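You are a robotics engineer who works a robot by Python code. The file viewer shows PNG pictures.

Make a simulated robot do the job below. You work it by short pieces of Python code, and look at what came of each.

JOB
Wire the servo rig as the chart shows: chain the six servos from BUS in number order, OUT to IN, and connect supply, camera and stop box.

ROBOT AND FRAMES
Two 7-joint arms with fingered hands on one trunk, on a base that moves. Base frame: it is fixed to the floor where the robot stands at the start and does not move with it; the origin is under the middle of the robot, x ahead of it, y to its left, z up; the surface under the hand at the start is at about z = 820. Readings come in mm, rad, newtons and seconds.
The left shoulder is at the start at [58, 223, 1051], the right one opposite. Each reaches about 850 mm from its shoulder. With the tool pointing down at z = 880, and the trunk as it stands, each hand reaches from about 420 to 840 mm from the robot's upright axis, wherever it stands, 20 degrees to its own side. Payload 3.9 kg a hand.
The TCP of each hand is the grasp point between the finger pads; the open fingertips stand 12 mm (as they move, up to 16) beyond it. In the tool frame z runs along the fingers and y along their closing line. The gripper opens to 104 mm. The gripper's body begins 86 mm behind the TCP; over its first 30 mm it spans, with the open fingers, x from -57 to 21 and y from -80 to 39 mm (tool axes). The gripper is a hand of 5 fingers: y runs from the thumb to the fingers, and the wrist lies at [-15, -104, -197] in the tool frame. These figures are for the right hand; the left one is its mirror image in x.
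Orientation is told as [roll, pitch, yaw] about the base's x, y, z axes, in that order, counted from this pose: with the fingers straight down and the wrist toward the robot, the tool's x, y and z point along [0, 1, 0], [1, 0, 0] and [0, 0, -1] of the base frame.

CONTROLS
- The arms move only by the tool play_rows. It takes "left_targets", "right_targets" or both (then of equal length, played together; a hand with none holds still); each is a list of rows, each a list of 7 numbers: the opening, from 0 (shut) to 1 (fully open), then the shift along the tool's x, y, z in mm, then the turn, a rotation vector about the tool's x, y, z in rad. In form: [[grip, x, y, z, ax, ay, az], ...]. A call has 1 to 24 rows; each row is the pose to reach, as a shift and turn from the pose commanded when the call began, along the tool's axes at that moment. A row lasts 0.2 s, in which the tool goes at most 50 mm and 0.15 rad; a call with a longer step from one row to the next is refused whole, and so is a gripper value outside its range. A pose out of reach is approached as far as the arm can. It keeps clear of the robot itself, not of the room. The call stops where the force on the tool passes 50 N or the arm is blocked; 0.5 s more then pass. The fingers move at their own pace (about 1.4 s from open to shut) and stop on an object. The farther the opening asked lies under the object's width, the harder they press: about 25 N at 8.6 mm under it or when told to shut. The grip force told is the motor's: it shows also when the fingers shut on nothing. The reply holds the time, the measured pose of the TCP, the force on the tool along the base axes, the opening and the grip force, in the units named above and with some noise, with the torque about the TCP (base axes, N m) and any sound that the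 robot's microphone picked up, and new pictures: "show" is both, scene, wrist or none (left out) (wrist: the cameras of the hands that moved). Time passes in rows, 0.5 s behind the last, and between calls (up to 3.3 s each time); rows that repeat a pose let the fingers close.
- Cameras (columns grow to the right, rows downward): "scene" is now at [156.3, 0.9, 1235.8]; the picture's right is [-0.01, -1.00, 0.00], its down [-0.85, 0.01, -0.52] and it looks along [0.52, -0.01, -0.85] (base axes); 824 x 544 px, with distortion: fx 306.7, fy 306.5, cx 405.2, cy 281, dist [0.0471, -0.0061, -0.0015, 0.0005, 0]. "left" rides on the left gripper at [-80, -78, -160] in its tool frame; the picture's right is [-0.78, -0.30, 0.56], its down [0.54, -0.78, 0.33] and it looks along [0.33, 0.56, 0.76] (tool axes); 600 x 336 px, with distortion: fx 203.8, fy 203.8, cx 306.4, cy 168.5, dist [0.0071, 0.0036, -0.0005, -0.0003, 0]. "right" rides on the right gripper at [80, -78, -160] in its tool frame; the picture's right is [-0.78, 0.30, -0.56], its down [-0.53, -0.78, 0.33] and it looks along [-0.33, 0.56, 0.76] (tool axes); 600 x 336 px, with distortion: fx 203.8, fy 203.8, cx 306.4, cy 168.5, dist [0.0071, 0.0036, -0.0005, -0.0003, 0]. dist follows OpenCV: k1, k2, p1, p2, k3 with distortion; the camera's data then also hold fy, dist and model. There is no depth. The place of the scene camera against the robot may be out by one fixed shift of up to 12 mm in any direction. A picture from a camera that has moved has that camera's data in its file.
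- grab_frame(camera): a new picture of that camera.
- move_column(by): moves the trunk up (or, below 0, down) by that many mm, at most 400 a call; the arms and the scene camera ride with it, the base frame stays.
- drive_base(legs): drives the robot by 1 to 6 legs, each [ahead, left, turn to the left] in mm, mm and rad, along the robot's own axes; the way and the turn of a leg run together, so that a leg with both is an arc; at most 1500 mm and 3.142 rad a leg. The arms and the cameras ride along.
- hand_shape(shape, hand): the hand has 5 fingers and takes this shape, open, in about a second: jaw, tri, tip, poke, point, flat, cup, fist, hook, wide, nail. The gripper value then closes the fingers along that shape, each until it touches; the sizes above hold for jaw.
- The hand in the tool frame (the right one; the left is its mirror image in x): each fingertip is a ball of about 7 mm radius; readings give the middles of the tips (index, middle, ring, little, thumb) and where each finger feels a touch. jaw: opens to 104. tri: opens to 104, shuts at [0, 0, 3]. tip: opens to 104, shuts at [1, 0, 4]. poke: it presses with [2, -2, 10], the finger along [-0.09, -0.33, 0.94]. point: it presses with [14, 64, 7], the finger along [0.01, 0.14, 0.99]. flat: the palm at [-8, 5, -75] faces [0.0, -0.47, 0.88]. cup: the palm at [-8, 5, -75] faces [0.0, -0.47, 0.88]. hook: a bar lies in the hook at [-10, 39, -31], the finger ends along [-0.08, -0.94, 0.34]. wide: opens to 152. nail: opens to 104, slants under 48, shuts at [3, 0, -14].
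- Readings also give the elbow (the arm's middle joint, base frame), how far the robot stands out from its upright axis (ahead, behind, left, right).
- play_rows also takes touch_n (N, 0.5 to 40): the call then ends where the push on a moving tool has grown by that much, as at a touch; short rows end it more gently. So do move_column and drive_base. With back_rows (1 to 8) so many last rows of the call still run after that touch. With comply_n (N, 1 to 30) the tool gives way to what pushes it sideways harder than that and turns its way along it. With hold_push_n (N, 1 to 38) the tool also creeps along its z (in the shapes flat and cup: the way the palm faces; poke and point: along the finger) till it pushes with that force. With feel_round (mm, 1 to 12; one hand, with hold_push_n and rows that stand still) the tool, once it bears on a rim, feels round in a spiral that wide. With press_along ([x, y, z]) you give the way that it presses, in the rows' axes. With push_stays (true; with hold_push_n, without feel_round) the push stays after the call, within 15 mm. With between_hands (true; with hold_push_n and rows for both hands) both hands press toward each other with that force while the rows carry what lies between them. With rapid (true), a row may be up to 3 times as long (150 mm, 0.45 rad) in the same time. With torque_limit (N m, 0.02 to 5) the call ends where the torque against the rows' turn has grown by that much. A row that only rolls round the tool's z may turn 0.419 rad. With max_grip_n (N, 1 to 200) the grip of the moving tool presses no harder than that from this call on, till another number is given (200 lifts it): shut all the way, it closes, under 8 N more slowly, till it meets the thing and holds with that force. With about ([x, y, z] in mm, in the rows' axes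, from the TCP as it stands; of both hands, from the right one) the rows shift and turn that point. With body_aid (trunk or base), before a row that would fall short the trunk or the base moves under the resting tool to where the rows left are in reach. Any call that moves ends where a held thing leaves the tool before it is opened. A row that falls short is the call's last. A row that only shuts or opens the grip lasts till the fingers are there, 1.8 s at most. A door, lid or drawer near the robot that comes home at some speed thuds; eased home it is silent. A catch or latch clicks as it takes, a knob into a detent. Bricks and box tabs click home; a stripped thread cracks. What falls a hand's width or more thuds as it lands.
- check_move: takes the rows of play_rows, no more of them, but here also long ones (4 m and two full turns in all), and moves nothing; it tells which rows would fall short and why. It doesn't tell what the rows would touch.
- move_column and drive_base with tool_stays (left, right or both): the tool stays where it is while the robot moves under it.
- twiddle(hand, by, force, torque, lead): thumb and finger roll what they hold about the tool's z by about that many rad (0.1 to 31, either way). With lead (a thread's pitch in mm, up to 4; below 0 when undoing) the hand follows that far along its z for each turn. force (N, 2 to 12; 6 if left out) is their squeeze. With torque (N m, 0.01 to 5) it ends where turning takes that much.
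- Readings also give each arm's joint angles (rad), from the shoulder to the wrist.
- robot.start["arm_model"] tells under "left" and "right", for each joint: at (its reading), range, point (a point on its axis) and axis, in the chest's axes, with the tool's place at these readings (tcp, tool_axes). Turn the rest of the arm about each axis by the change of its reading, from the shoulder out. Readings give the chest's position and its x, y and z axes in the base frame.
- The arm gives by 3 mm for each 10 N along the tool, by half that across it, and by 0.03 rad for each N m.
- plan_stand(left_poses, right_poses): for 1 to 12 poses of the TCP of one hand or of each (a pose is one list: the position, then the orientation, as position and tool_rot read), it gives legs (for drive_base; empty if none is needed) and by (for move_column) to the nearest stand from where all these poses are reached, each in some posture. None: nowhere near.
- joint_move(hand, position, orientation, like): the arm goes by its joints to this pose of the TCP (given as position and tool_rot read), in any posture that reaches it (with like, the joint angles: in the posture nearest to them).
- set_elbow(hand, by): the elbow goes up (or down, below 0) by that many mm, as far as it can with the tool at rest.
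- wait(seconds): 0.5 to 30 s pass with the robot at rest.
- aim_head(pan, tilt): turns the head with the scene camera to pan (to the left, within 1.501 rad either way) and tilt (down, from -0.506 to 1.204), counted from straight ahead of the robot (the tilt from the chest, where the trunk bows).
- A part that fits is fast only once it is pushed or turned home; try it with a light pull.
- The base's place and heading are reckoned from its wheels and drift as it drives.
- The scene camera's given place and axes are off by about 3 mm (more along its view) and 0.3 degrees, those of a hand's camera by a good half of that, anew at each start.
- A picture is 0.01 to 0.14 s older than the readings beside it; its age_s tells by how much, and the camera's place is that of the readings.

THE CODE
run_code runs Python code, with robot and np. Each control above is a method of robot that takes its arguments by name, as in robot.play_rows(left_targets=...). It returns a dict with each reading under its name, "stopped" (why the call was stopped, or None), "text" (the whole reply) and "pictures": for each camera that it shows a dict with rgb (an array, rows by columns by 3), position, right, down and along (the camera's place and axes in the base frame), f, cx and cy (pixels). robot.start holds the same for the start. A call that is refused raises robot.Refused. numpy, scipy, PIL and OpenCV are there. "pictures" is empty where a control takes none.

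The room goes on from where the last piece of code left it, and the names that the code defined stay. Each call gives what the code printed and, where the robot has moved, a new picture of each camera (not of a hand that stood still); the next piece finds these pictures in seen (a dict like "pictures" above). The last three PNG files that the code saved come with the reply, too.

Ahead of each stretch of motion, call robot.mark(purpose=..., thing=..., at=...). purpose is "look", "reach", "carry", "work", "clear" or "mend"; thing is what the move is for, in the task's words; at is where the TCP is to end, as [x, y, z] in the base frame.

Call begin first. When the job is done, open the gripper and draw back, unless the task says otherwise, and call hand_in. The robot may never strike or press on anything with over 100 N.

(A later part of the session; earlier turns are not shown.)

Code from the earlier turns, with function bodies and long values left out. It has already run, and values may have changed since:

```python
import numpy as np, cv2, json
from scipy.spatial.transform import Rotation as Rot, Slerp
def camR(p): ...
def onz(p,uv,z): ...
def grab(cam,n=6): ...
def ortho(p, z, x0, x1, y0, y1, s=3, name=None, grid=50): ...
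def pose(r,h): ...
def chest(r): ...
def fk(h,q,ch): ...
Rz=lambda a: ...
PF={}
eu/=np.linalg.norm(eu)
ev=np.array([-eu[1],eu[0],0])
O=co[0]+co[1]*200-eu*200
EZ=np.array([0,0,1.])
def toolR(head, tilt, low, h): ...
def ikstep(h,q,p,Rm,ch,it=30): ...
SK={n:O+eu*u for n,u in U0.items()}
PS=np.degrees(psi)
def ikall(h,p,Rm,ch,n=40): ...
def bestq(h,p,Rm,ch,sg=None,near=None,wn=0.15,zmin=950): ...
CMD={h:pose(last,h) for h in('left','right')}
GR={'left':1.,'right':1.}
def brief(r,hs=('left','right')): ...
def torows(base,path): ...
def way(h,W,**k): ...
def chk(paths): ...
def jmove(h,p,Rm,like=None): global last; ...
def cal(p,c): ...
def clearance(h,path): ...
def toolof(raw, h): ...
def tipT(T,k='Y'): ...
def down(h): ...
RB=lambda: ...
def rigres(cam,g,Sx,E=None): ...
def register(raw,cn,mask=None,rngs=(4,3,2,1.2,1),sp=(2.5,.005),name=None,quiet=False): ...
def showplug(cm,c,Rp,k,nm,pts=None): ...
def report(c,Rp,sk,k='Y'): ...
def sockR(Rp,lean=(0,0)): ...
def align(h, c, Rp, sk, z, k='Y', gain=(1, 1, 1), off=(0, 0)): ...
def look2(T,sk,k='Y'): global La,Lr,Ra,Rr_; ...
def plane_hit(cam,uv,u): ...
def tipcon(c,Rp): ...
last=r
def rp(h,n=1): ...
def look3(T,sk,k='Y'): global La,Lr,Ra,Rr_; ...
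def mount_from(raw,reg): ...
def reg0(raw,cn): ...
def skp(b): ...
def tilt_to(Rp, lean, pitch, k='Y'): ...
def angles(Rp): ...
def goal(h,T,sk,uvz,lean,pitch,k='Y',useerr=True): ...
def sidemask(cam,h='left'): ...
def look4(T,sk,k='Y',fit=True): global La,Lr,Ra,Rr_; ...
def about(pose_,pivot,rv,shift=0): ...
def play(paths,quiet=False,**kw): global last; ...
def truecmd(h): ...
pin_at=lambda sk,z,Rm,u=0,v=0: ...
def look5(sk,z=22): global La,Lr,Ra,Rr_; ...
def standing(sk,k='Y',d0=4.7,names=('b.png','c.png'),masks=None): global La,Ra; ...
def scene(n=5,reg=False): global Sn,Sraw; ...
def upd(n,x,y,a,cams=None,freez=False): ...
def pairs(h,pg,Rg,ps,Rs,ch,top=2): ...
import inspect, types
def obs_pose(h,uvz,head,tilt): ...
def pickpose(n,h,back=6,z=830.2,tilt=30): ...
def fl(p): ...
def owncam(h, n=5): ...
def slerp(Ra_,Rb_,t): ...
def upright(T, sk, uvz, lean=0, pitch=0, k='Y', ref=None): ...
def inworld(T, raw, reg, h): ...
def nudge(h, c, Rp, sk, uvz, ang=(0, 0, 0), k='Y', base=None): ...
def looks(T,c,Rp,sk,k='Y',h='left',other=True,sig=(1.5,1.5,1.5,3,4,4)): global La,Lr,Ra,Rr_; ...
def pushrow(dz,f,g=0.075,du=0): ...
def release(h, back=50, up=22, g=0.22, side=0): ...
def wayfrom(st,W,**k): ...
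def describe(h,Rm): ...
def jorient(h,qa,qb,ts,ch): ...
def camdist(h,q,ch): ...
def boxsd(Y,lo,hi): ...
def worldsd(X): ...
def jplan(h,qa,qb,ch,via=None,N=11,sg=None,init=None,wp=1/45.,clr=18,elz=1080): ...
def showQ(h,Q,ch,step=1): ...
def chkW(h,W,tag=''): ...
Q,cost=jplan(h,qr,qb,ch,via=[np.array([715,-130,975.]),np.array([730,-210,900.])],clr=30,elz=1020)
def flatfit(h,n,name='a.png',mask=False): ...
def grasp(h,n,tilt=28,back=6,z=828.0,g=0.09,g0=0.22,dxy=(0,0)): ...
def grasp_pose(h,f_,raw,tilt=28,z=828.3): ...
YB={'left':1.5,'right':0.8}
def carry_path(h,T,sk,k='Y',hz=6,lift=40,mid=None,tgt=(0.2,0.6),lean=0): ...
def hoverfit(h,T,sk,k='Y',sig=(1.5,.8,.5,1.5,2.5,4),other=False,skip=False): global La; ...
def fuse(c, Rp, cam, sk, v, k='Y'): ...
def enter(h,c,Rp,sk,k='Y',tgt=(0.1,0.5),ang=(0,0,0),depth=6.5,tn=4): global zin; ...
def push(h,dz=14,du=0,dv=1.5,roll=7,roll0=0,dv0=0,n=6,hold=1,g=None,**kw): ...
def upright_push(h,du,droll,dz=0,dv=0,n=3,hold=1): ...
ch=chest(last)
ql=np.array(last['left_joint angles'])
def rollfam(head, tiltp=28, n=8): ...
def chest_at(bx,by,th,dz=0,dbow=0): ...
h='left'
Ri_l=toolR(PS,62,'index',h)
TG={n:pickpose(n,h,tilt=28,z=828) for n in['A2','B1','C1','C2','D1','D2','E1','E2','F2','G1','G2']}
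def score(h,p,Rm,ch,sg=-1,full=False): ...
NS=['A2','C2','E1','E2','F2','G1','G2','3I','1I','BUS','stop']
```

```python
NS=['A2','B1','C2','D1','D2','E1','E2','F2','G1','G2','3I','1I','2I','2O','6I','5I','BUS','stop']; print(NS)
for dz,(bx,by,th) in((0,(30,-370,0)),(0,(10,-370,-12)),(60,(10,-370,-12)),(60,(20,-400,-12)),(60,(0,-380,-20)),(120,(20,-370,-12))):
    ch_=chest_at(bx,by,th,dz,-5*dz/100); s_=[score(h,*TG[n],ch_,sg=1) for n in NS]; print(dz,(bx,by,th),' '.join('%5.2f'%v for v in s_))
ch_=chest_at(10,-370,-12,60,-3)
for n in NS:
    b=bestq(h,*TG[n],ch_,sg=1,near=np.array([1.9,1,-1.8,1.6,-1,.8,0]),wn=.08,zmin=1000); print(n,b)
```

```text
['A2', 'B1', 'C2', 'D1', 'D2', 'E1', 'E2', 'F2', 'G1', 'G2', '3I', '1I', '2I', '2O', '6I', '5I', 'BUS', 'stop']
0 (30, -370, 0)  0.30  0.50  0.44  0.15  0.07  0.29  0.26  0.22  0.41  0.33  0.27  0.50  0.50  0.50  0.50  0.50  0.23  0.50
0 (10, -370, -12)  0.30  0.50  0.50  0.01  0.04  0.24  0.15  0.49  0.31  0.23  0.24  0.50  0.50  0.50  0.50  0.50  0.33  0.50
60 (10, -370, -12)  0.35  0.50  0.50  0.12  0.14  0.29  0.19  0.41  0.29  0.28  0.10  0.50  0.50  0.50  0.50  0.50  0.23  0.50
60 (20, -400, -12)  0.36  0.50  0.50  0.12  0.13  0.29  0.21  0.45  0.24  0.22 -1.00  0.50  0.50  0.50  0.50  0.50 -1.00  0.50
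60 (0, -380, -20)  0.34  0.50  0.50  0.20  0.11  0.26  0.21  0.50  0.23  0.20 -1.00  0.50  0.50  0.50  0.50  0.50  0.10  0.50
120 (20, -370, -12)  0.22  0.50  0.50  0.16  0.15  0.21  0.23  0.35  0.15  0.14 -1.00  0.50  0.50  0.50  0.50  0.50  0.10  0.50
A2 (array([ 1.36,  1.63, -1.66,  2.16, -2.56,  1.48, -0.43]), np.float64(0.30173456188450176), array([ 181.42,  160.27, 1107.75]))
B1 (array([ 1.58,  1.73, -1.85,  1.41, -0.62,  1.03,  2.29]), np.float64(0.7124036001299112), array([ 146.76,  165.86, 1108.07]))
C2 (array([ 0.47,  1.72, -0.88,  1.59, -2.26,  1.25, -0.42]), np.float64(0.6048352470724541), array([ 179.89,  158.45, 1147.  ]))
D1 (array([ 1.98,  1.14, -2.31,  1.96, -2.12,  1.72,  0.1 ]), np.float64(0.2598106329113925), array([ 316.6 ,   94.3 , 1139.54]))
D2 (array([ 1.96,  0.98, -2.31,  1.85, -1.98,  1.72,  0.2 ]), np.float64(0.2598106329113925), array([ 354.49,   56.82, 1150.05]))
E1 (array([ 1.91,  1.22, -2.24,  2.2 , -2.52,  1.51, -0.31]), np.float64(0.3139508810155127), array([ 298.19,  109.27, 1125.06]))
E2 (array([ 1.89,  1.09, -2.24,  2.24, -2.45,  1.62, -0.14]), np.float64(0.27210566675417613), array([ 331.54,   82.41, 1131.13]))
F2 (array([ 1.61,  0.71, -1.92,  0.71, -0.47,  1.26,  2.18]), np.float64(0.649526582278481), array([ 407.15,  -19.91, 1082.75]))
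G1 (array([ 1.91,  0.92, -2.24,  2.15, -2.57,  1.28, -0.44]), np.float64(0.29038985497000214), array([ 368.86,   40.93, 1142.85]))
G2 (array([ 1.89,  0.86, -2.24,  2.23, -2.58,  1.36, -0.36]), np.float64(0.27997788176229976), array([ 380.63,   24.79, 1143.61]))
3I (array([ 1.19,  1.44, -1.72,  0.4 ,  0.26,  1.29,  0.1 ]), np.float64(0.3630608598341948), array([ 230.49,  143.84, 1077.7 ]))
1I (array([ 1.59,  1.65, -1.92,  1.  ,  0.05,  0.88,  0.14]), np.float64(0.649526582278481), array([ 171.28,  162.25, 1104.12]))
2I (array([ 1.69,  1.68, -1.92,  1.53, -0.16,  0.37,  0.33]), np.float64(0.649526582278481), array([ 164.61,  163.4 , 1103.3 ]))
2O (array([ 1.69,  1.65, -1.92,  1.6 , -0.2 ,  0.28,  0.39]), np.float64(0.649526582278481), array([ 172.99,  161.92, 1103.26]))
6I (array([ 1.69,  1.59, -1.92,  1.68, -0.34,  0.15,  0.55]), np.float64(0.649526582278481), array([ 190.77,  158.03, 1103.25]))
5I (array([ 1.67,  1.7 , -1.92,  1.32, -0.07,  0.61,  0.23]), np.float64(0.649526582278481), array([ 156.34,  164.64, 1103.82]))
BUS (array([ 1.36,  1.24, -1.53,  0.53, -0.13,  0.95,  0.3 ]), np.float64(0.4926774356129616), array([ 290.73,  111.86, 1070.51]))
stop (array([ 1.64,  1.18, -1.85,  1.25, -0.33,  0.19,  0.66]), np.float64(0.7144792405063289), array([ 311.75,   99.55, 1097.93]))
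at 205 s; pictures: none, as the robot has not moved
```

```python
for bx,by,th in((35,-355,-5),(40,-360,0),(45,-370,0),(30,-360,-4)):
    ch_=chest_at(bx,by,th); s_=[score(h,*TG[n],ch_,sg=1) for n in NS]; print((bx,by,th),' '.join('%5.2f'%v for v in s_))
ch_=chest_at(40,-360,0); pg,Rg=TG['A2']
for s_ in ikall(h,pg+EZ*50,Rg,ch_,30):
    if s_[0][5]>0: print(s_)
qb=bestq(h,pg+EZ*50,Rg,ch_,sg=1,near=np.array([1.9,1.4,-1.9,2,-2.2,1.4,0]),wn=.2)[0]; print(qb)
pp=[(*fk(h,ql+(qb-ql)*t,ch_)[:2],0) for t in np.linspace(0,1,13)]
print(np.array([p for p,_,_ in pp]).round().tolist()); clearance(h,pp)
rel_,w1=release('right',back=60,up=30)
pR=rel_+wayfrom(rel_[-1],[w1,(np.array([540,-200,985.]),None),(np.array([480,-270,1020.]),toolR(25,55,'index','right'))],v=40); clearance('right',pR); chk({'right':pR});
```

```text
(35, -355, -5)  0.26  0.50  0.44  0.09  0.01  0.24  0.18  0.50  0.33  0.26  0.50  0.50  0.50  0.50  0.50  0.50  0.50  0.50
(40, -360, 0)  0.26  0.50  0.43  0.05  0.06  0.29  0.24  0.37  0.39  0.31  0.44  0.50  0.50  0.50  0.50  0.50  0.42  0.50
(45, -370, 0)  0.30  0.50  0.42  0.14  0.06  0.29  0.23  0.41  0.36  0.28  0.37  0.50  0.50  0.50  0.50  0.50  0.38  0.50
(30, -360, -4)  0.28  0.50  0.46  0.11  0.03  0.27  0.20  0.43  0.36  0.29  0.43  0.50  0.50  0.50  0.50  0.50  0.43  0.50
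(array([ 2.48,  1.31, -2.39,  2.21, -2.24,  1.63, -0.52]), np.float64(0.1769400000000001), array([ 177.5 ,  179.36, 1101.89]))
(array([ 2.32,  1.35, -2.21,  2.21, -2.27,  1.67, -0.55]), np.float64(0.2991107134515394), array([ 176.62,  181.83, 1086.68]))
(array([ 2.17,  1.37, -2.03,  2.21, -2.29,  1.71, -0.58]), np.float64(0.2991107134515394), array([ 176.13,  183.24, 1074.34]))
(array([ 2.01,  1.38, -1.86,  2.21, -2.31,  1.73, -0.61]), np.float64(0.27405361498327085), array([ 175.86,  184.02, 1063.68]))
(array([ 1.85,  1.38, -1.68,  2.21, -2.33,  1.76, -0.63]), np.float64(0.2496604114789287), array([ 175.74,  184.38, 1053.92]))
(array([ 1.68,  1.39, -1.5 ,  2.21, -2.34,  1.78, -0.65]), np.float64(0.22647721711600521), array([ 175.74,  184.42, 1044.48]))
(array([ 1.52,  1.38, -1.33,  2.21, -2.36,  1.8 , -0.68]), np.float64(0.20322497190179245), array([ 175.85,  184.15, 1034.84]))
(array([ 1.36,  1.37, -1.15,  2.21, -2.38,  1.83, -0.7 ]), np.float64(0.1786232277198998), array([ 176.1 ,  183.49, 1024.46]))
(array([ 1.2 ,  1.35, -0.97,  2.21, -2.41,  1.86, -0.73]), np.float64(0.1511323097691255), array([ 176.56,  182.28, 1012.62]))
(array([ 1.05,  1.32, -0.8 ,  2.21, -2.44,  1.89, -0.77]), np.float64(0.11861905033929432), array([177.36, 180.14, 998.25]))
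(array([ 0.9 ,  1.28, -0.62,  2.21, -2.49,  1.93, -0.83]), np.float64(0.07787969725151367), array([178.81, 176.25, 979.63]))
(array([ 0.77,  1.2 , -0.44,  2.21, -2.55,  1.98, -0.91]), np.float64(0.024205716202231997), array([181.62, 168.63, 953.81]))
(array([-0.25,  2.56, -0.09,  2.21, -2.02,  0.93, -0.07]), np.float64(0.0034229713172826415), array([ 225.52,   46.87, 1289.05]))
(array([-0.25,  2.27,  0.09,  2.21, -2.07,  1.21, -0.24]), np.float64(0.2991107134515394), array([ 200.24,  116.45, 1232.56]))
(array([-0.31,  2.06,  0.27,  2.21, -2.13,  1.4 , -0.36]), np.float64(0.2991107134515394), array([ 187.24,  152.33, 1179.85]))
(array([-0.42,  1.94,  0.44,  2.21, -2.18,  1.52, -0.44]), np.float64(0.2991107134515394), array([ 181.38,  168.56, 1142.26]))
(array([ 0.77, -0.05,  0.44,  2.21,  2.43,  1.88, -2.38]), np.float64(0.13002505537837816), array([ 294.88, -141.49,  787.1 ]))
(array([-0.56,  1.87,  0.62,  2.21, -2.22,  1.59, -0.49]), np.float64(0.2991107134515394), array([ 178.64,  176.19, 1116.46]))
(array([ 0.9 , -0.27,  0.62,  2.21,  2.27,  1.68, -2.58]), np.float64(0.1267553035316838), array([ 320.32, -211.41,  821.46]))
(array([-0.7 ,  1.82,  0.8 ,  2.21, -2.25,  1.64, -0.53]), np.float64(0.2991107134515394), array([ 177.24,  180.1 , 1097.84]))
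(array([-0.86,  1.79,  0.97,  2.21, -2.27,  1.68, -0.56]), np.float64(0.29606419164466335), array([ 176.47,  182.25, 1083.48]))
(array([-1.01,  1.77,  1.15,  2.21, -2.29,  1.71, -0.59]), np.float64(0.13801971734635154), array([ 176.05,  183.47, 1071.64]))
(array([ 2.48, -0.4 ,  2.39,  2.21,  2.41,  0.27,  2.4 ]), np.float64(0.0002699481837121209), array([ 333.51, -249.25, 1242.29]))
[ 2.18  1.37 -2.05  2.21 -2.29  1.7  -0.58]
[[511.0, -29.0, 965.0], [554.0, -11.0, 1006.0], [577.0, -16.0, 1057.0], [578.0, -44.0, 1101.0], [560.0, -89.0, 1125.0], [529.0, -139.0, 1119.0], [494.0, -178.0, 1082.0], [465.0, -194.0, 1021.0], [448.0, -179.0, 951.0], [446.0, -134.0, 889.0], [459.0, -66.0, 852.0], [479.0, 10.0, 849.0], [499.0, 81.0, 881.0]]
min clearance [148. 172. 123.  21.  18.  22.  48.  33.  69.  74.  88. 184.]
min clearance [ 32. 103.  90.  73.  58.  45.  90.  19.  81.  53. 145.  81.]
12 rows: every row is in reach
right fingertips at the last pose, as now bent (base frame): [[477.0, -258.0, 1019.0], [443.0, -290.0, 1063.0], [447.0, -291.0, 1080.0], [451.0, -291.0, 1092.0], [488.0, -281.0, 1022.0]]
at 205 s; pictures: scene
```

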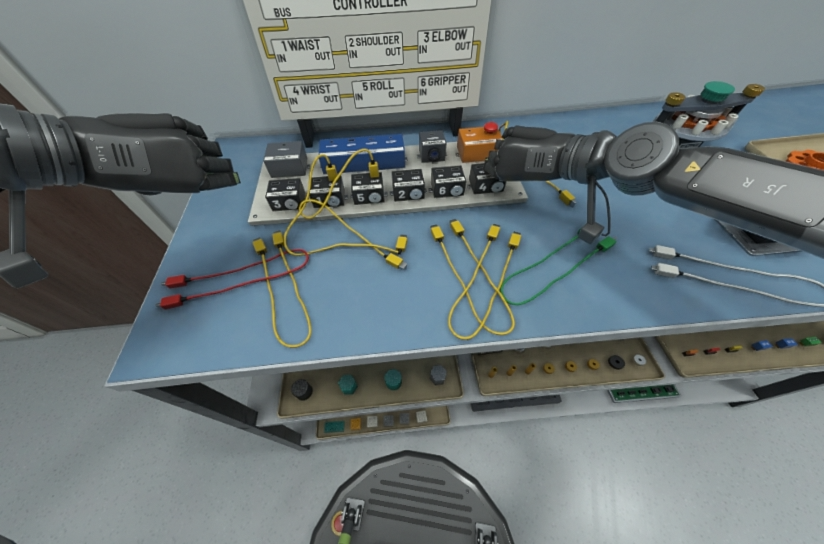

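```python
robot.mark(purpose="clear",thing="yellow lead's plug in servo 4 OUT",at=fl(pR[-1][0]))
play({'right':pR})
Sn=scene(8); Sreg0=register(Sraw,'scene',rngs=(3,2,1.2,1))
ortho(Sn,826,300,860,-480,460,1.7,'a.png')
for z_ in(0,150,300): print(z_,onz(Sn,[408,452],z_))
```

```text
t 208.4 stopped None
  right [ 482.1 -270.4 1020. ] dcmd [ 2.1 -0.4  0. ] drot [-0.58  0.17  0.16] F [-1.2, 0.3, -0.2] T [-0.03, 0.01, 0.02] w 26.3 gf 0.1 q [ 2.16  1.43 -1.7   1.89 -0.67  1.01  1.13] 
    tips [0.1, 19.3, 2.7] [0.0, -19.5, 3.7]
   right joints allow a turn about the tool's z of [1.222, -3.142]
register scene N 397 med 0.105 shift(u,v,z) [-0.1  -1.17  1.06] turn mrad [ 0.09 -0.3  -0.14]
0 [[274.49  51.93   0.  ]]
150 [[260.67  47.03 150.  ]]
300 [[246.84  42.12 300.  ]]
at 208 s; pictures: scene, right, a.png
```

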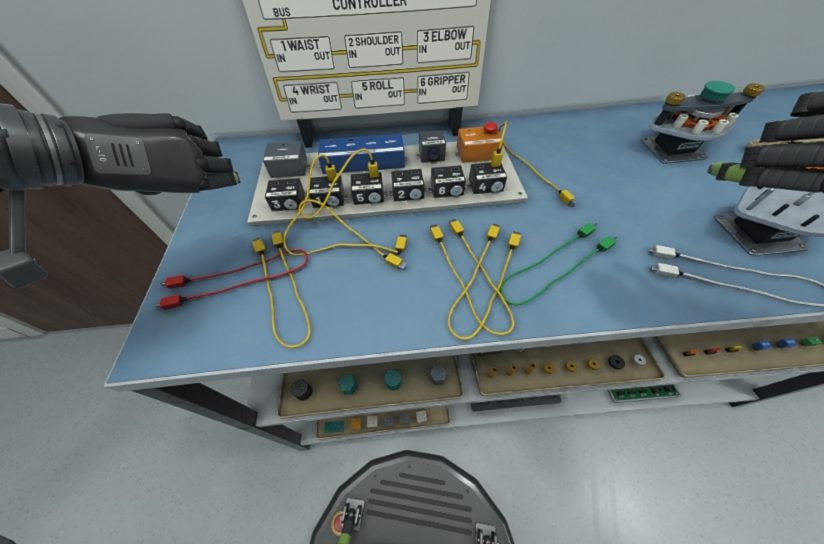

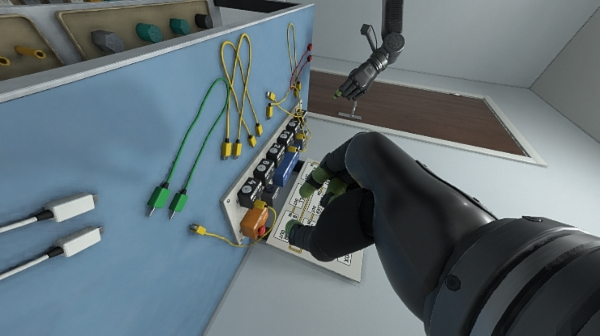

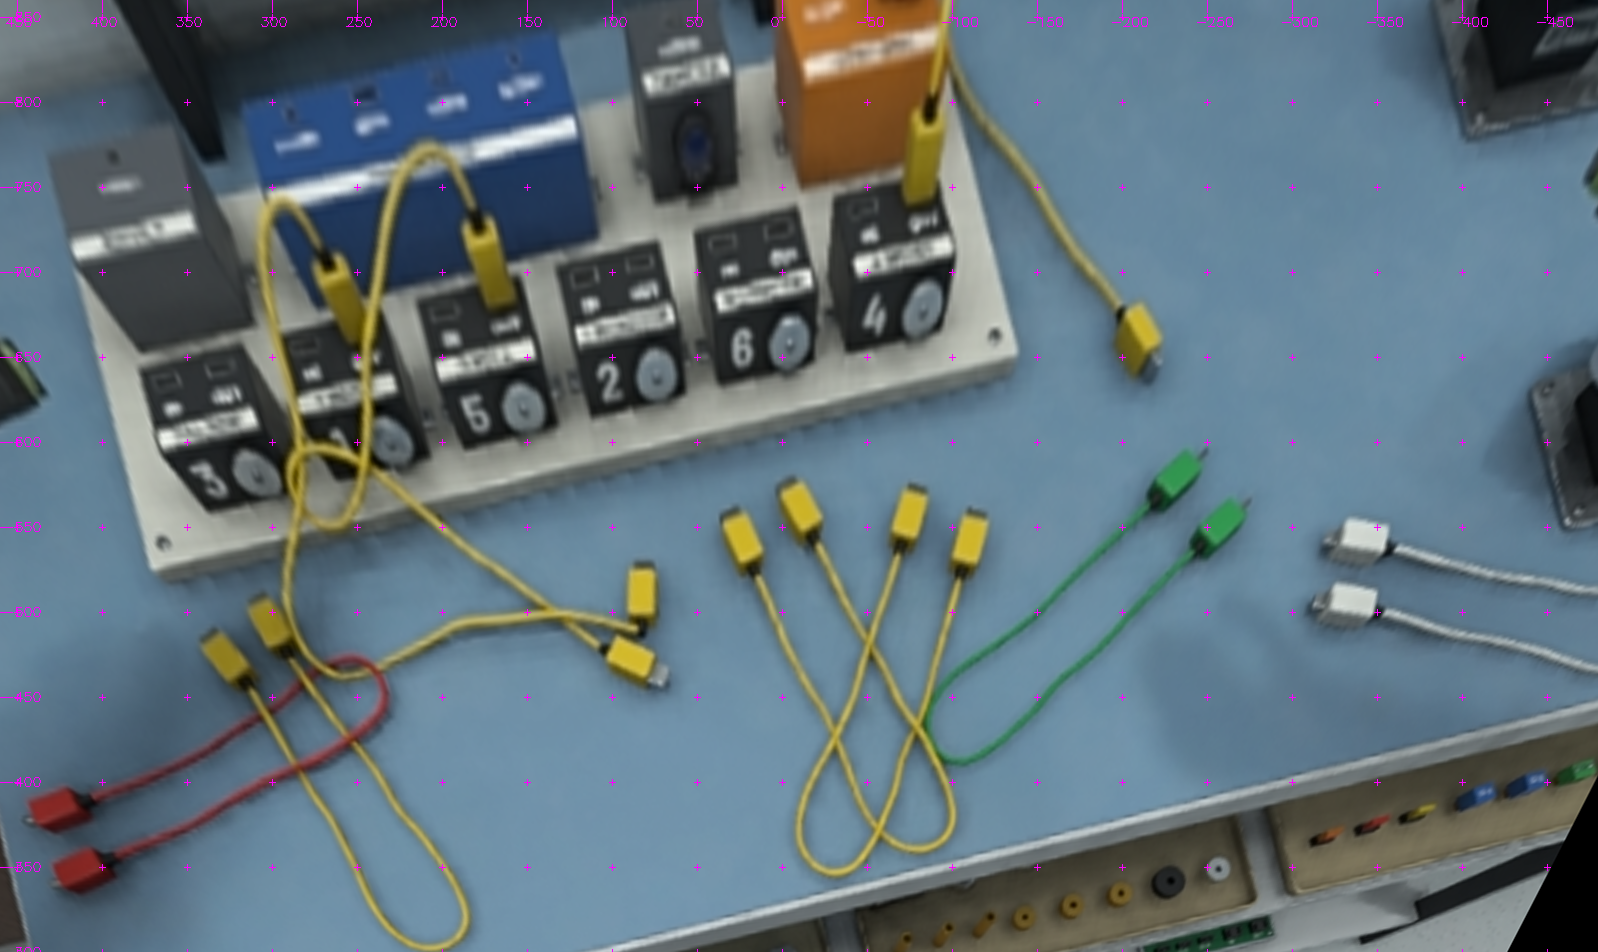

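```python
for n,g in(('A2',(510,82,0)),('B1',(468,88,-115)),('C1',(470,325,33)),('C2',(492,300,25))): upd(n,*g)
pl=pose(last,'left')[0]+[40,-360,0]
robot.mark(purpose="reach",thing="yellow lead's plug (for servo 2 IN)",at=fl(pl))
r=robot.drive_base(legs=[[40,-360,0]]); last=r
print(r['stopped'],r['robot x, y, heading'],r['chest position'])
for h in('left','right'):
    CMD[h]=pose(last,h); CMD[h]=(truecmd(h),CMD[h][1])
brief(last)
Sraw1=grab('scene',6); Ra_raw=grab('right',4); La_raw=grab('left',4)
for raw,cn in((Sraw1,'scene'),(La_raw,'left'),(Ra_raw,'right')):
    A=register(raw,cn,rngs=(6,4,3,2,1.2,1),sp=(8,.008)); c0=cal(raw,cn); D=camR(A)@camR(c0).T
    print(cn,'rig seen displaced by',[(RB()@(c0['position']+D.T@(SK[n]-A['position'])-SK[n])).round(1).tolist() for n in('3I','2I','4O')])
```

```text
A2 [507.57  81.82 826.    -2.39] 12.5
B1 [ 469.84   88.1   826.   -117.7 ] 10.4
C1 [469.42 323.86 826.    35.94] 5.6
C2 [489.17 297.81 826.    28.72] 11.0
None [44.4, -355.1, 0.006] [61.9, -357.4, 1052.2]
t 211.2 stopped None
  left [515.4 -28.3 962.7] dcmd [-0.67 -2.66  0.19] drot [0. 0. 0.] F [0.6, 0.2, 0.7] T [-0.02, -0.02, -0.01] w 27.5 gf 0.0 q [ 2.26  1.64 -1.86  2.19  1.74 -0.74 -1.18] 
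    tips [-0.2, 20.6, 3.9] [0.0, -20.3, 2.8]
  right [ 524.6 -627.6 1020.3] dcmd [ 0.11 -1.14 -1.02] drot [0. 0. 0.] F [0.0, -0.1, -1.1] T [0.02, 0.02, -0.01] w 26.3 gf 0.0 q [ 2.16  1.44 -1.7   1.89 -0.67  1.01  1.13] 
    tips [0.1, 19.3, 2.7] [0.0, -19.5, 3.7]
register scene N 223 med 0.119 shift(u,v,z) [ 1.77 -4.    2.43] turn mrad [-1.63 -1.58 -0.2 ]
scene rig seen displaced by [[-2.5, 4.5, -0.7], [-2.5, 4.5, -1.0], [-2.5, 4.6, -1.3]]
register left N 213 med 0.11199999999999999 shift(u,v,z) [ 0.95 -3.96 -0.29] turn mrad [ 3.15 -0.69  1.18]
left rig seen displaced by [[-0.7, 3.8, -0.6], [-0.7, 3.5, -0.7], [-0.7, 3.3, -0.8]]
register right N 48 med 0.22399999999999998 shift(u,v,z) [ 3.08 -1.83 -2.2 ] turn mrad [-2.    1.38  2.22]
right rig seen displaced by [[-1.8, 4.5, 1.7], [-1.8, 4.0, 2.0], [-1.8, 3.6, 2.3]]
at 211 s; pictures: scene, right, left
```

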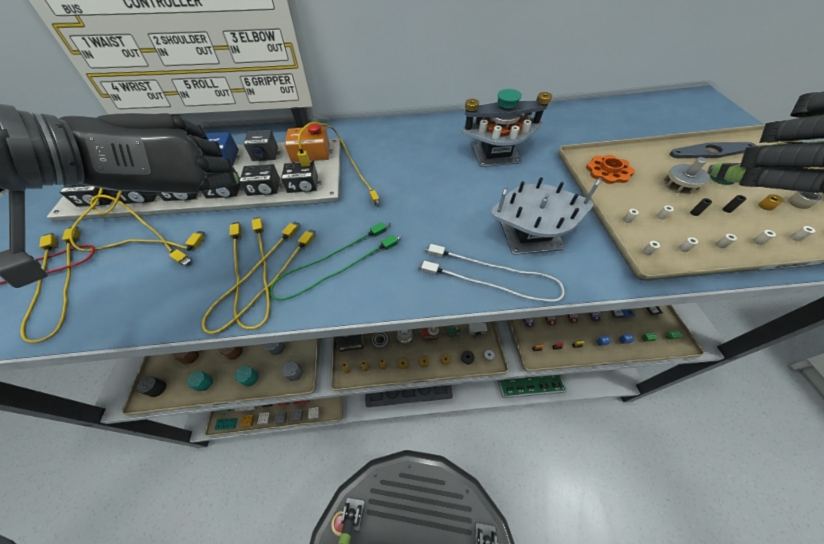

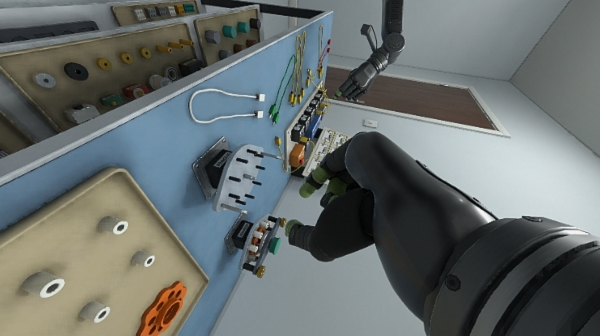

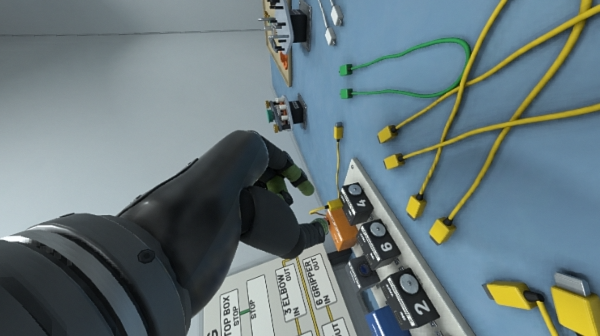

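```python
def shiftrig(du,dv,dth=0,dz=0,pivot=None):
    global O,eu,ev,PS
    d=eu*du+ev*dv; B=Rz(np.radians(dth)); pv=SK['2I'].copy() if pivot is None else pivot
    f=lambda X:pv+B@(X-pv)+d
    O=f(O)+EZ*dz
    for n in SK: SK[n]=f(SK[n])+EZ*dz
    for n in PF: PF[n]=np.r_[f(PF[n][:3]),PF[n][3]+dth]
    eu,ev,PS=B@eu,B@ev,PS+dth
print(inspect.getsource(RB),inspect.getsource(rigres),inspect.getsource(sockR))
shiftrig(-1.8,3.6)
r=robot.aim_head(pan=0.68,tilt=0.74); last=r
h='left'; ch=chest(last); ql=np.array(last['left_joint angles'])
pg,Rg=pickpose('A2',h,tilt=26,z=828)
qb=bestq(h,pg+EZ*16,Rg,ch,sg=1,near=np.array([2.1,1.4,-2,2,-2.2,1.4,0]),wn=.2)[0]; print(qb)
Q,cost=jplan(h,ql,qb,ch,via=[np.array([510,20,970.]),np.array([505,70,930.])],clr=30,N=13); print(cost); showQ(h,Q,ch)
```

```text
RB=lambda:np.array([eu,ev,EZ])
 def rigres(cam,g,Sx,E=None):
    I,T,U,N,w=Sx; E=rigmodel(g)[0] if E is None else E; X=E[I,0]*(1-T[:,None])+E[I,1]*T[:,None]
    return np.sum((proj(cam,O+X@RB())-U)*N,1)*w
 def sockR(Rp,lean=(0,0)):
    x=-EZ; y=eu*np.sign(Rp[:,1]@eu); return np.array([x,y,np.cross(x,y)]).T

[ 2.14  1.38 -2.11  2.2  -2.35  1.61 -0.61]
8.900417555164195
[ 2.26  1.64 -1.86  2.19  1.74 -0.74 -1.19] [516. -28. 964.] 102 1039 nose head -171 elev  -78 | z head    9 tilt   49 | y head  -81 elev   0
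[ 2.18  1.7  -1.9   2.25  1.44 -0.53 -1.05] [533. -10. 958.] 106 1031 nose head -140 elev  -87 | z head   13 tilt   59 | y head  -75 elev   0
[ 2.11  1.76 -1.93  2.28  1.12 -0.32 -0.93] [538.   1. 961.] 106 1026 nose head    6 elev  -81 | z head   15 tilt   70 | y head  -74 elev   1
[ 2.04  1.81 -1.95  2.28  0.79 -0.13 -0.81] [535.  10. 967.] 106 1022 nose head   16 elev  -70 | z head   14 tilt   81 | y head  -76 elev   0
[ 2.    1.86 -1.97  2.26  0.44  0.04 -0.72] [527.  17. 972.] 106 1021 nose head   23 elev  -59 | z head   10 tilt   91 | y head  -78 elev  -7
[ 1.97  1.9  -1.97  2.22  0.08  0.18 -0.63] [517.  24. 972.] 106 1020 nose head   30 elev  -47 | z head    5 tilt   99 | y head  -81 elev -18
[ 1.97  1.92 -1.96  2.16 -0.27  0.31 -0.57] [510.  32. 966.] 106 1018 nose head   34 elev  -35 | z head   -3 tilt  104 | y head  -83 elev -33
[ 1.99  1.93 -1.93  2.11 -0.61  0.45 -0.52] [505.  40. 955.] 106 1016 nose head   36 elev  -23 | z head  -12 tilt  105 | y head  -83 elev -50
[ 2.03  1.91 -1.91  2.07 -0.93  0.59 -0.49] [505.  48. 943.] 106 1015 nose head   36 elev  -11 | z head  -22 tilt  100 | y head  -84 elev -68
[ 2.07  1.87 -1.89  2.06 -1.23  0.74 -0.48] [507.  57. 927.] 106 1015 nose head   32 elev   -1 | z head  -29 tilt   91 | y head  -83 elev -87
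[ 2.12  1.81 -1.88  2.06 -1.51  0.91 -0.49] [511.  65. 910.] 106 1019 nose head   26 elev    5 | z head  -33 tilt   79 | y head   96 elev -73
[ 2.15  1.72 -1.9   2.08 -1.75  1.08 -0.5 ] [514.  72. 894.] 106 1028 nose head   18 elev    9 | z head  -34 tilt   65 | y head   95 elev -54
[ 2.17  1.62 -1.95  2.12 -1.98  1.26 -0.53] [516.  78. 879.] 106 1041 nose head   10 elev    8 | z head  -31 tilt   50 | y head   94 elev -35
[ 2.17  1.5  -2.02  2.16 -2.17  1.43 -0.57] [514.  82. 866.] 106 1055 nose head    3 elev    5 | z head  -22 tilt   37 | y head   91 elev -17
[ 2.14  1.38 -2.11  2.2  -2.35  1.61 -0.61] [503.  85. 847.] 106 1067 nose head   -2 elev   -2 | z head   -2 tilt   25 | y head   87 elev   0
at 213 s; pictures: scene
```

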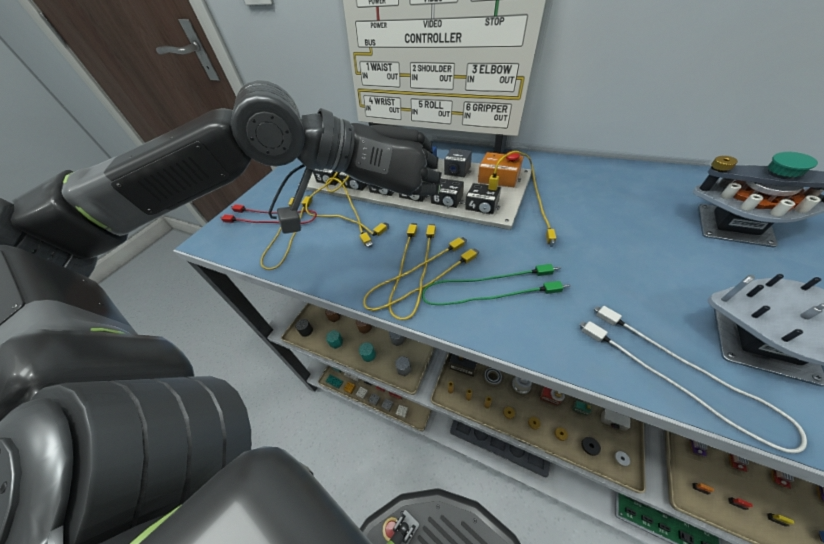

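```python
for i in(7,8,9):
    pp=[(*fk(h,ql+(Q[i]-ql)*t,ch)[:2],0) for t in np.linspace(0,1,9)]
    print(i,np.array([p for p,_,_ in pp]).round().tolist()); clearance(h,pp)
```

```text
7 [[516.0, -28.0, 964.0], [547.0, 16.0, 978.0], [564.0, 51.0, 1000.0], [569.0, 72.0, 1022.0], [566.0, 79.0, 1039.0], [557.0, 73.0, 1044.0], [543.0, 59.0, 1032.0], [526.0, 46.0, 1002.0], [505.0, 40.0, 955.0]]
min clearance [ 79. 117. 109. 136. 131. 122. 121.  77.  76. 130. 125. 115.]
8 [[516.0, -28.0, 964.0], [552.0, 21.0, 987.0], [570.0, 57.0, 1020.0], [574.0, 75.0, 1051.0], [568.0, 75.0, 1071.0], [556.0, 62.0, 1072.0], [541.0, 46.0, 1049.0], [525.0, 38.0, 1003.0], [505.0, 48.0, 943.0]]
min clearance [113. 132. 113. 108. 105. 100.  95.  65.  69. 128. 107. 136.]
9 [[516.0, -28.0, 964.0], [557.0, 23.0, 997.0], [576.0, 57.0, 1041.0], [577.0, 66.0, 1080.0], [567.0, 56.0, 1101.0], [553.0, 35.0, 1093.0], [539.0, 19.0, 1056.0], [524.0, 23.0, 996.0], [507.0, 57.0, 927.0]]
min clearance [136. 151. 120.  81.  80.  80.  75.  58.  70. 125.  95. 161.]
at 213 s; pictures: none, as the robot has not moved
```

```python
robot.mark(purpose="reach",thing="yellow lead's plug (for servo 2 IN)",at=fl(pg))
p7,R7=fk(h,Q[7],ch)[:2]
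jmove(h,p7,R7,like=Q[7])
CMD[h]=(truecmd(h),CMD[h][1])
W=[fk(h,q,ch)[:2]+(0.24,) for q in Q[8:-1]]+[(pg+EZ*16,Rg)]
pth=way(h,W,v=35,w=0.14); clearance(h,pth); r_=chk({h:pth+[(pg,Rg,.2)]})
if 'every row' in r_['text']:
    play({h:pth}); f_,T,raw=flatfit(h,'A2')
```

```text
t 216.8 stopped None
  left [504.9  40.8 955.1] dcmd [-0.54  0.8  -0.38] drot [-0.2  -0.21  0.07] F [-0.1, -0.3, 0.0] T [0.0, 0.03, 0.05] w 27.5 gf 0.0 q [ 1.96  1.93 -1.9   2.12 -0.58  0.43 -0.54] 
    tips [-0.2, 20.6, 3.9] [0.0, -20.3, 2.8]
min clearance [ 86. 120. 101.  27.  25.  32.  56.  55.  69.  60.  89. 120.]
20 rows: every row is in reach
left fingertips at the last pose, as now bent (base frame): [[505.0, 105.0, 827.0], [474.0, 83.0, 870.0], [456.0, 80.0, 869.0], [442.0, 80.0, 870.0], [503.0, 65.0, 828.0]]
t 221.0 stopped None
  left [503.4  85.4 847.5] dcmd [0.28 0.35 0.35] drot [-0.22  0.11 -0.06] F [0.0, 0.0, -1.8] T [0.02, -0.03, 0.0] w 27.5 gf 0.1 q [ 1.6   1.41 -1.52  2.2  -2.39  1.68 -0.69] 
    tips [-0.2, 20.6, 3.9] [0.0, -20.3, 2.8]
   left joints allow a turn about the tool's z of [1.745, -4.189]
A2 hand cam [509.92  84.89 826.    -2.68] 9.1 was [510.63  84.43 826.    -2.39] tag-reading [ 0.57 -2.5  -1.21]
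T [ 3.61  2.3  20.8 ] yaw -0.1
at 221 s; pictures: scene, left, a.png
```

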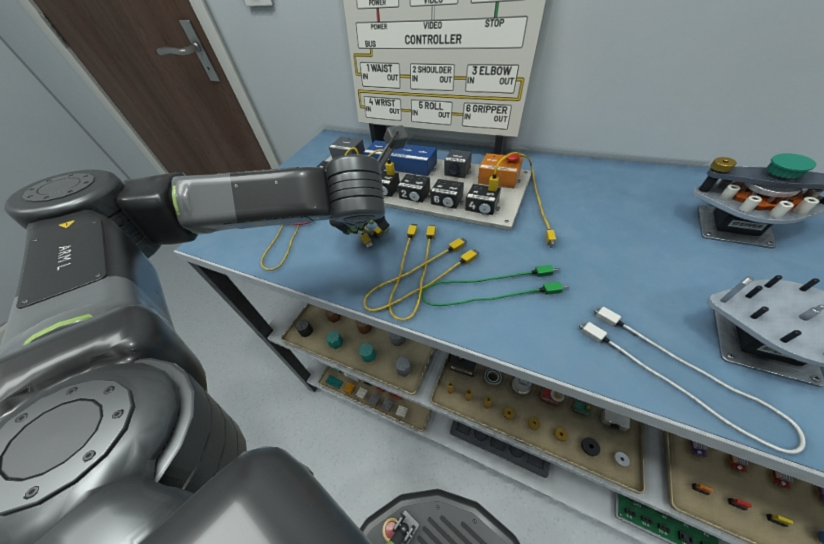

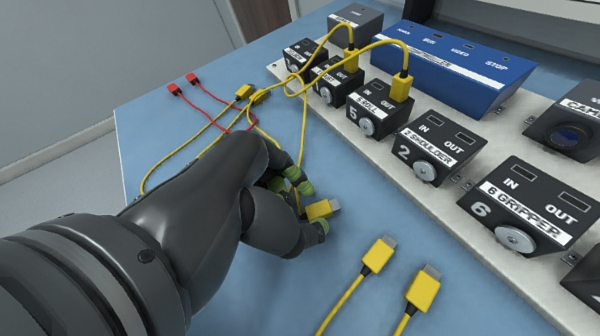

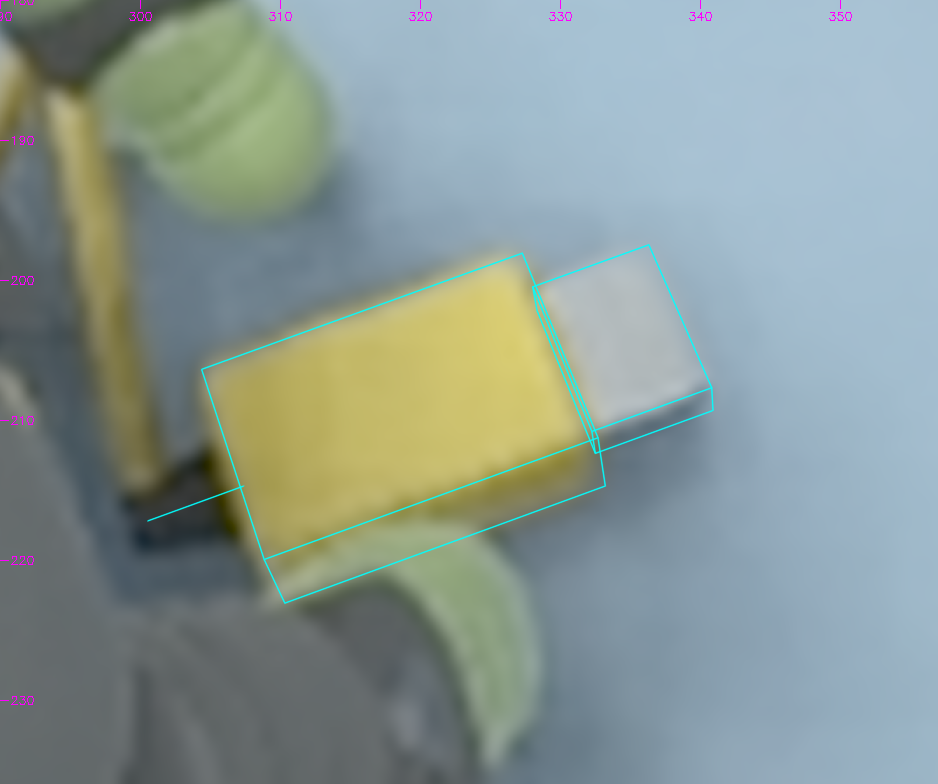

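```python
def rigoff(raw,cn,names=('1I','2I','6I')):
    A=register(raw,cn,rngs=(3,2,1.2,1),sp=(3,.005)); c0=cal(raw,cn); D=camR(A)@camR(c0).T
    print(cn,'rig seen displaced by',[(RB()@(c0['position']+D.T@(SK[n]-A['position'])-SK[n])).round(1).tolist() for n in names],'tag-reading (rig axes)',RB()@(toolof(raw,cn)[0]-pose(last,cn)[0])); return A
A_=rigoff(raw,'left')
def grasp(h,f_,raw,tilt=28,z=828.0,g=0.105,**kw):
    pg,Rg=grasp_pose(h,f_,raw,tilt,z)
    pth=way(h,[(pg,Rg,0.22)],v=10)+[(pg,Rg,0.18),(pg,Rg,g),(pg,Rg,g)]
    return play({h:pth},**kw)
PF['A2']=f_
grasp(h,f_,raw,tilt=26,max_grip_n=18)
f_,T,raw=flatfit(h,'A2',mask=True); A_=rigoff(raw,'left')
```

```text
register left N 724 med 0.10149999999999999 shift(u,v,z) [0.39 0.43 1.08] turn mrad [-0.75 -0.54  0.92]
left rig seen displaced by [[-0.3, -0.1, -0.8], [-0.3, -0.3, -0.9], [-0.3, -0.3, -1.0]] tag-reading (rig axes) [ 2.56 -0.05 -1.21]
t 223.1 stopped None
  left [504.2  86.5 831.7] dcmd [0.99 0.49 0.8 ] drot [0.21 0.09 0.08] F [-0.5, 0.0, 2.6] T [0.0, 0.01, -0.02] w 14.5 gf 13.7 q [ 1.56  1.4  -1.54  2.19 -2.44  1.66 -0.66] 
    tips [-1.3, 12.7, 2.9] [-1.3, -11.6, 2.1]
   left_mean force [-0.23, -0.7, 3.19]
   left_touch [[-1.2, 9.0, 3.3], None, None, None, [-0.9, -7.5, 2.6]]
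   right_mean force [0.04, -0.21, -0.19]
   left joints allow a turn about the tool's z of [1.745, -4.363]
A2 hand cam [511.13  86.32 826.    -4.53] 10.6 was [509.92  84.89 826.    -2.68] tag-reading [ 0.41 -2.68 -0.1 ]
T [-3.28  2.76  7.86] yaw -1.9
register left N 693 med 0.10149999999999999 shift(u,v,z) [ 0.81 -0.29  0.45] turn mrad [0.07 0.91 1.97]
left rig seen displaced by [[-0.4, 0.7, -0.7], [-0.4, 0.4, -0.5], [-0.4, 0.3, -0.5]] tag-reading (rig axes) [ 2.7  -0.25 -0.1 ]
at 223 s; pictures: scene, left, a.png
```

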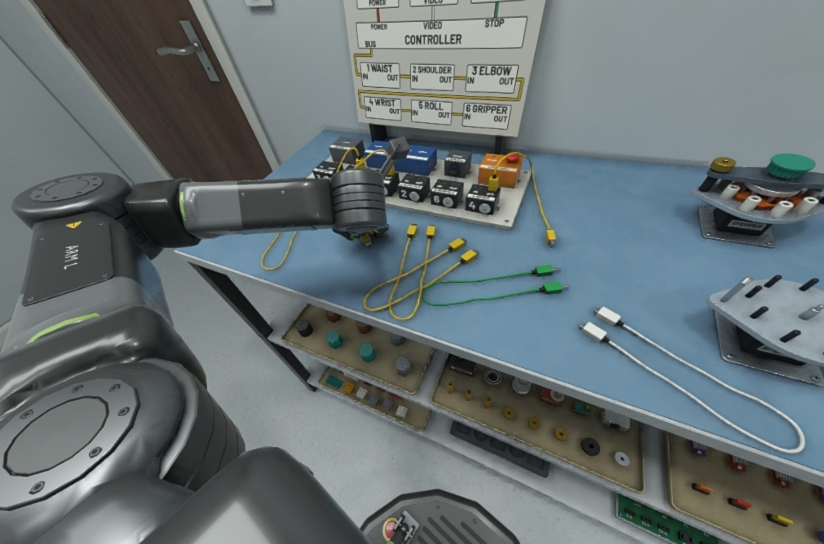

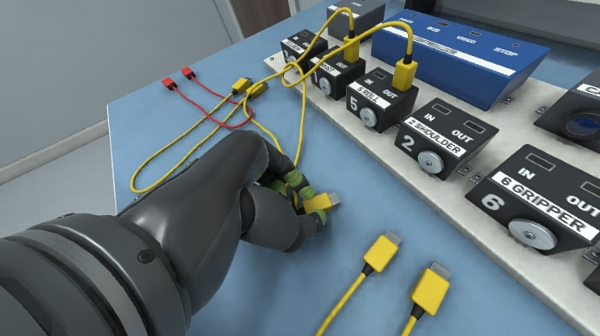

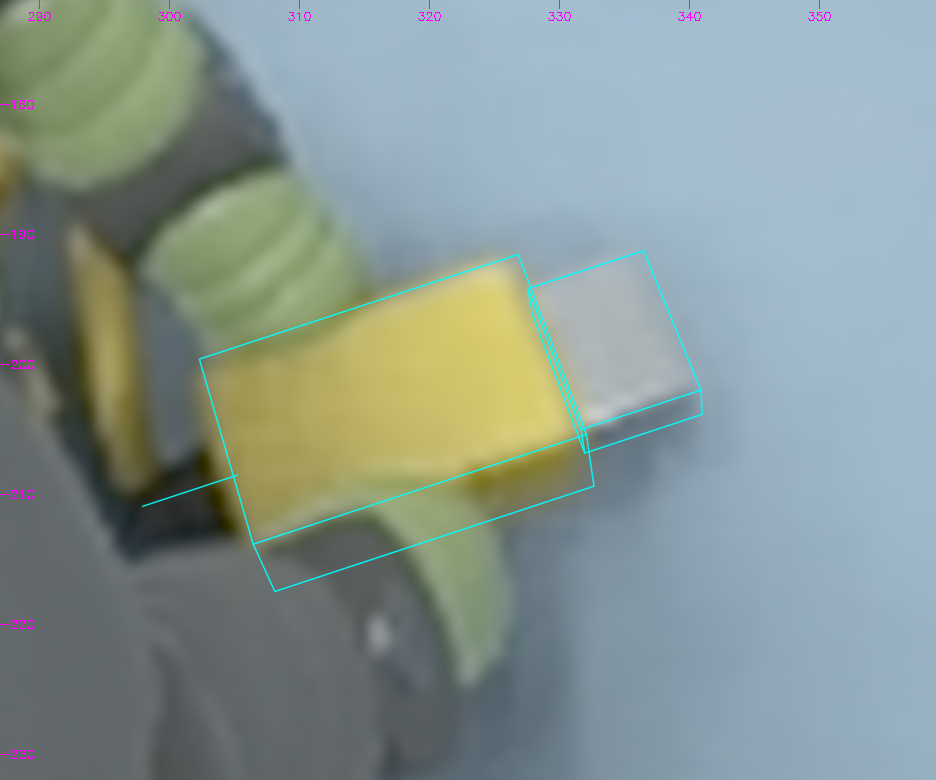

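```python
def carry_j(h,T,sk,k='Y',hz=6,via=None,tgt=(0.2,0.6),sg=1,lift=22,N=11,clr=28,lean=0,pre=None,verbose=True,wq=.15):
    ch=chest(last); q0=np.array(last[h+'_joint angles']); CMD[h]=(truecmd(h),CMD[h][1]); pc,Rc_=CMD[h]
    Tt=(T[0]-[0,YB[h],0],T[1]); ph,Rh=upright(Tt,sk,(tgt[0],tgt[1],hz),lean=lean,ref=toolR(PS,60,'index',h),k=k)
    qa,_=ikstep(h,q0,pc+EZ*lift,Rc_,ch); pb=ph-ev*14+EZ*18 if pre is None else ph+np.array(pre)@RB()
    S_=[s for s in ikall(h,pb,Rh,ch,80) if s[0][5]*sg>0 and s[2][2]>960 and s[0][1]<2.1]
    qb=max(S_,key=lambda s:min(s[1],.5)-wq*np.linalg.norm((s[0]-qa)*[1,1,1,1,.5,.5,.5]))[0]
    via=via if via is not None else [pc*.8+ph*.2+EZ*60,ph-ev*70+EZ*35]
    Q,cost=jplan(h,qa,qb,ch,via=via,N=N,clr=clr,sg=sg if abs(qb[5])>.45 else None,elz=1060)
    if verbose: print('cost',round(cost,1)); showQ(h,Q,ch,2)
    W=[(pc+EZ*lift,Rc_)]+[fk(h,q,ch)[:2] for q in Q[1:-1]]+[(pb,Rh),(ph+EZ*7,Rh),(ph,Rh)]
    pth=way(h,W,v=30,w=0.13,rnd=18); clearance(h,pth)
    print('tip',np.array([RB()@(p+Rm@tipT(T,k)-sk) for p,Rm,g in pth]).round()[::3].tolist())
    s_=1 if h=='right' else -1; pe=about((ph,Rh),ph,ev*s_*np.radians(6),-EZ*22)
    r_=robot.check_move(**{h+'_targets':torows(CMD[h],[pth[i] for i in np.unique(np.linspace(0,len(pth)-1,23).round().astype(int))]+[(pe[0],pe[1],GR[h])])}); print(len(pth),'rows:',r_['text'].split('\n')[0])
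    return pth
sk=SK['2I']; pth=carry_j(h,T,sk)
```

```text
cost 1.8
[ 1.6   1.41 -1.5   2.2  -2.39  1.68 -0.7 ] [503.  86. 853.] 106 1039 nose head   -2 elev   -2 | z head   -2 tilt   26 | y head   87 elev   0
[ 1.67  1.49 -1.45  2.12 -2.12  1.51 -0.43] [519.  90. 879.] 106 1047 nose head   13 elev    6 | z head  -17 tilt   41 | y head  101 elev -23
[ 1.7   1.56 -1.42  2.02 -1.85  1.31 -0.16] [534.  91. 902.] 106 1050 nose head   33 elev    4 | z head  -19 tilt   57 | y head  118 elev -49
[ 1.71  1.59 -1.41  1.93 -1.58  1.1   0.11] [552.  91. 921.] 106 1050 nose head   49 elev   -9 | z head  -13 tilt   70 | y head  168 elev -70
[ 1.69  1.6  -1.44  1.83 -1.29  0.87  0.38] [575.  92. 932.] 106 1050 nose head   60 elev  -32 | z head   -4 tilt   76 | y head -115 elev -57
[ 1.65  1.57 -1.48  1.74 -1.    0.64  0.65] [600.  97. 930.] 106 1048 nose head   67 elev  -60 | z head    6 tilt   73 | y head  -92 elev -27
[ 1.61  1.52 -1.53  1.66 -0.69  0.41  0.92] [627. 105. 919.] 106 1044 nose head  -29 elev  -87 | z head   12 tilt   63 | y head  -76 elev   1
min clearance [ 49. 122.  99.  25.  23.  31.  61.  62.  95.  58.  91.  99.]
tip [[-7.0, -117.0, -28.0], [-10.0, -104.0, 2.0], [-14.0, -93.0, 20.0], [-17.0, -84.0, 34.0], [-18.0, -74.0, 43.0], [-17.0, -64.0, 48.0], [-14.0, -53.0, 48.0], [-10.0, -41.0, 41.0], [-4.0, -29.0, 33.0], [1.0, -15.0, 25.0]]
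30 rows: left hand would fall short: row 21, 22, 23, 24 (row 21: joint 3, 5 at its end (1 is at the shoulder); short by 2.0 mm and 1.972 rad; another posture of the arm reaches the last pose; with body_aid the robot looks for a place from which the rows are in reach)
at 223 s; pictures: scene
```

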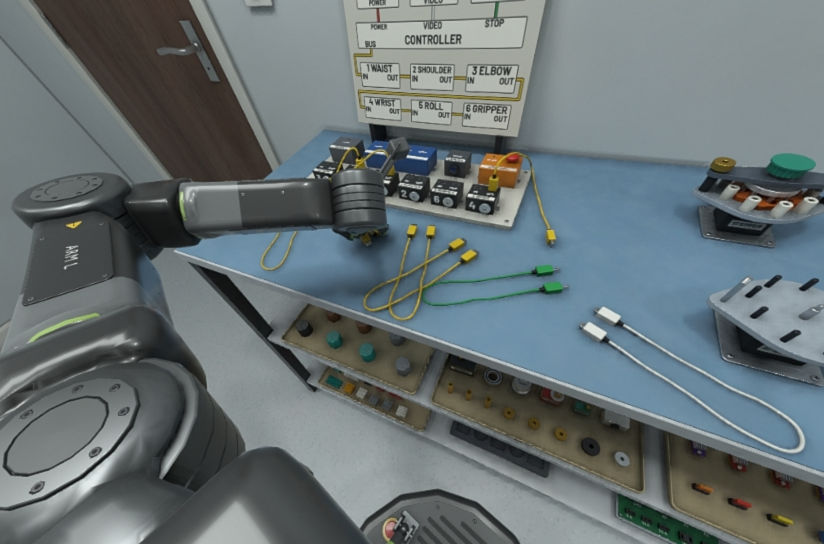

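```python
def torows(base,path):
    p0,Ra_=base; out=[]; pv=np.zeros(3)
    for p,Rm,g in path:
        rv=Rot.from_matrix(Ra_.T@Rm).as_rotvec(); n=np.linalg.norm(rv)
        if n>1.5:
            alt=rv*(1-2*np.pi/n)
            if np.linalg.norm(alt-pv)<np.linalg.norm(rv-pv): rv=alt
        pv=rv; out.append([float(np.clip(g,0,1))]+list(map(float,Ra_.T@(p-p0)))+list(map(float,rv)))
    return out
print(np.linalg.norm(np.array(torows(CMD[h],pth))[:,4:],axis=1).round(2))
pth=carry_j(h,T,sk,verbose=False)
```

```text
[0.   0.09 0.22 0.35 0.48 0.6  0.73 0.86 0.98 1.11 1.24 1.36 1.49 1.61 1.74 1.86 1.99 2.11 2.23 2.35 2.48 2.6  2.72 2.84 2.96 3.08 3.2  3.32 3.37 3.37]
min clearance [ 49. 122.  99.  25.  23.  31.  61.  62.  95.  58.  91.  99.]
tip [[-7.0, -117.0, -28.0], [-10.0, -104.0, 2.0], [-14.0, -93.0, 20.0], [-17.0, -84.0, 34.0], [-18.0, -74.0, 43.0], [-17.0, -64.0, 48.0], [-14.0, -53.0, 48.0], [-10.0, -41.0, 41.0], [-4.0, -29.0, 33.0], [1.0, -15.0, 25.0]]
30 rows: every row is in reach
at 223 s; pictures: scene
```

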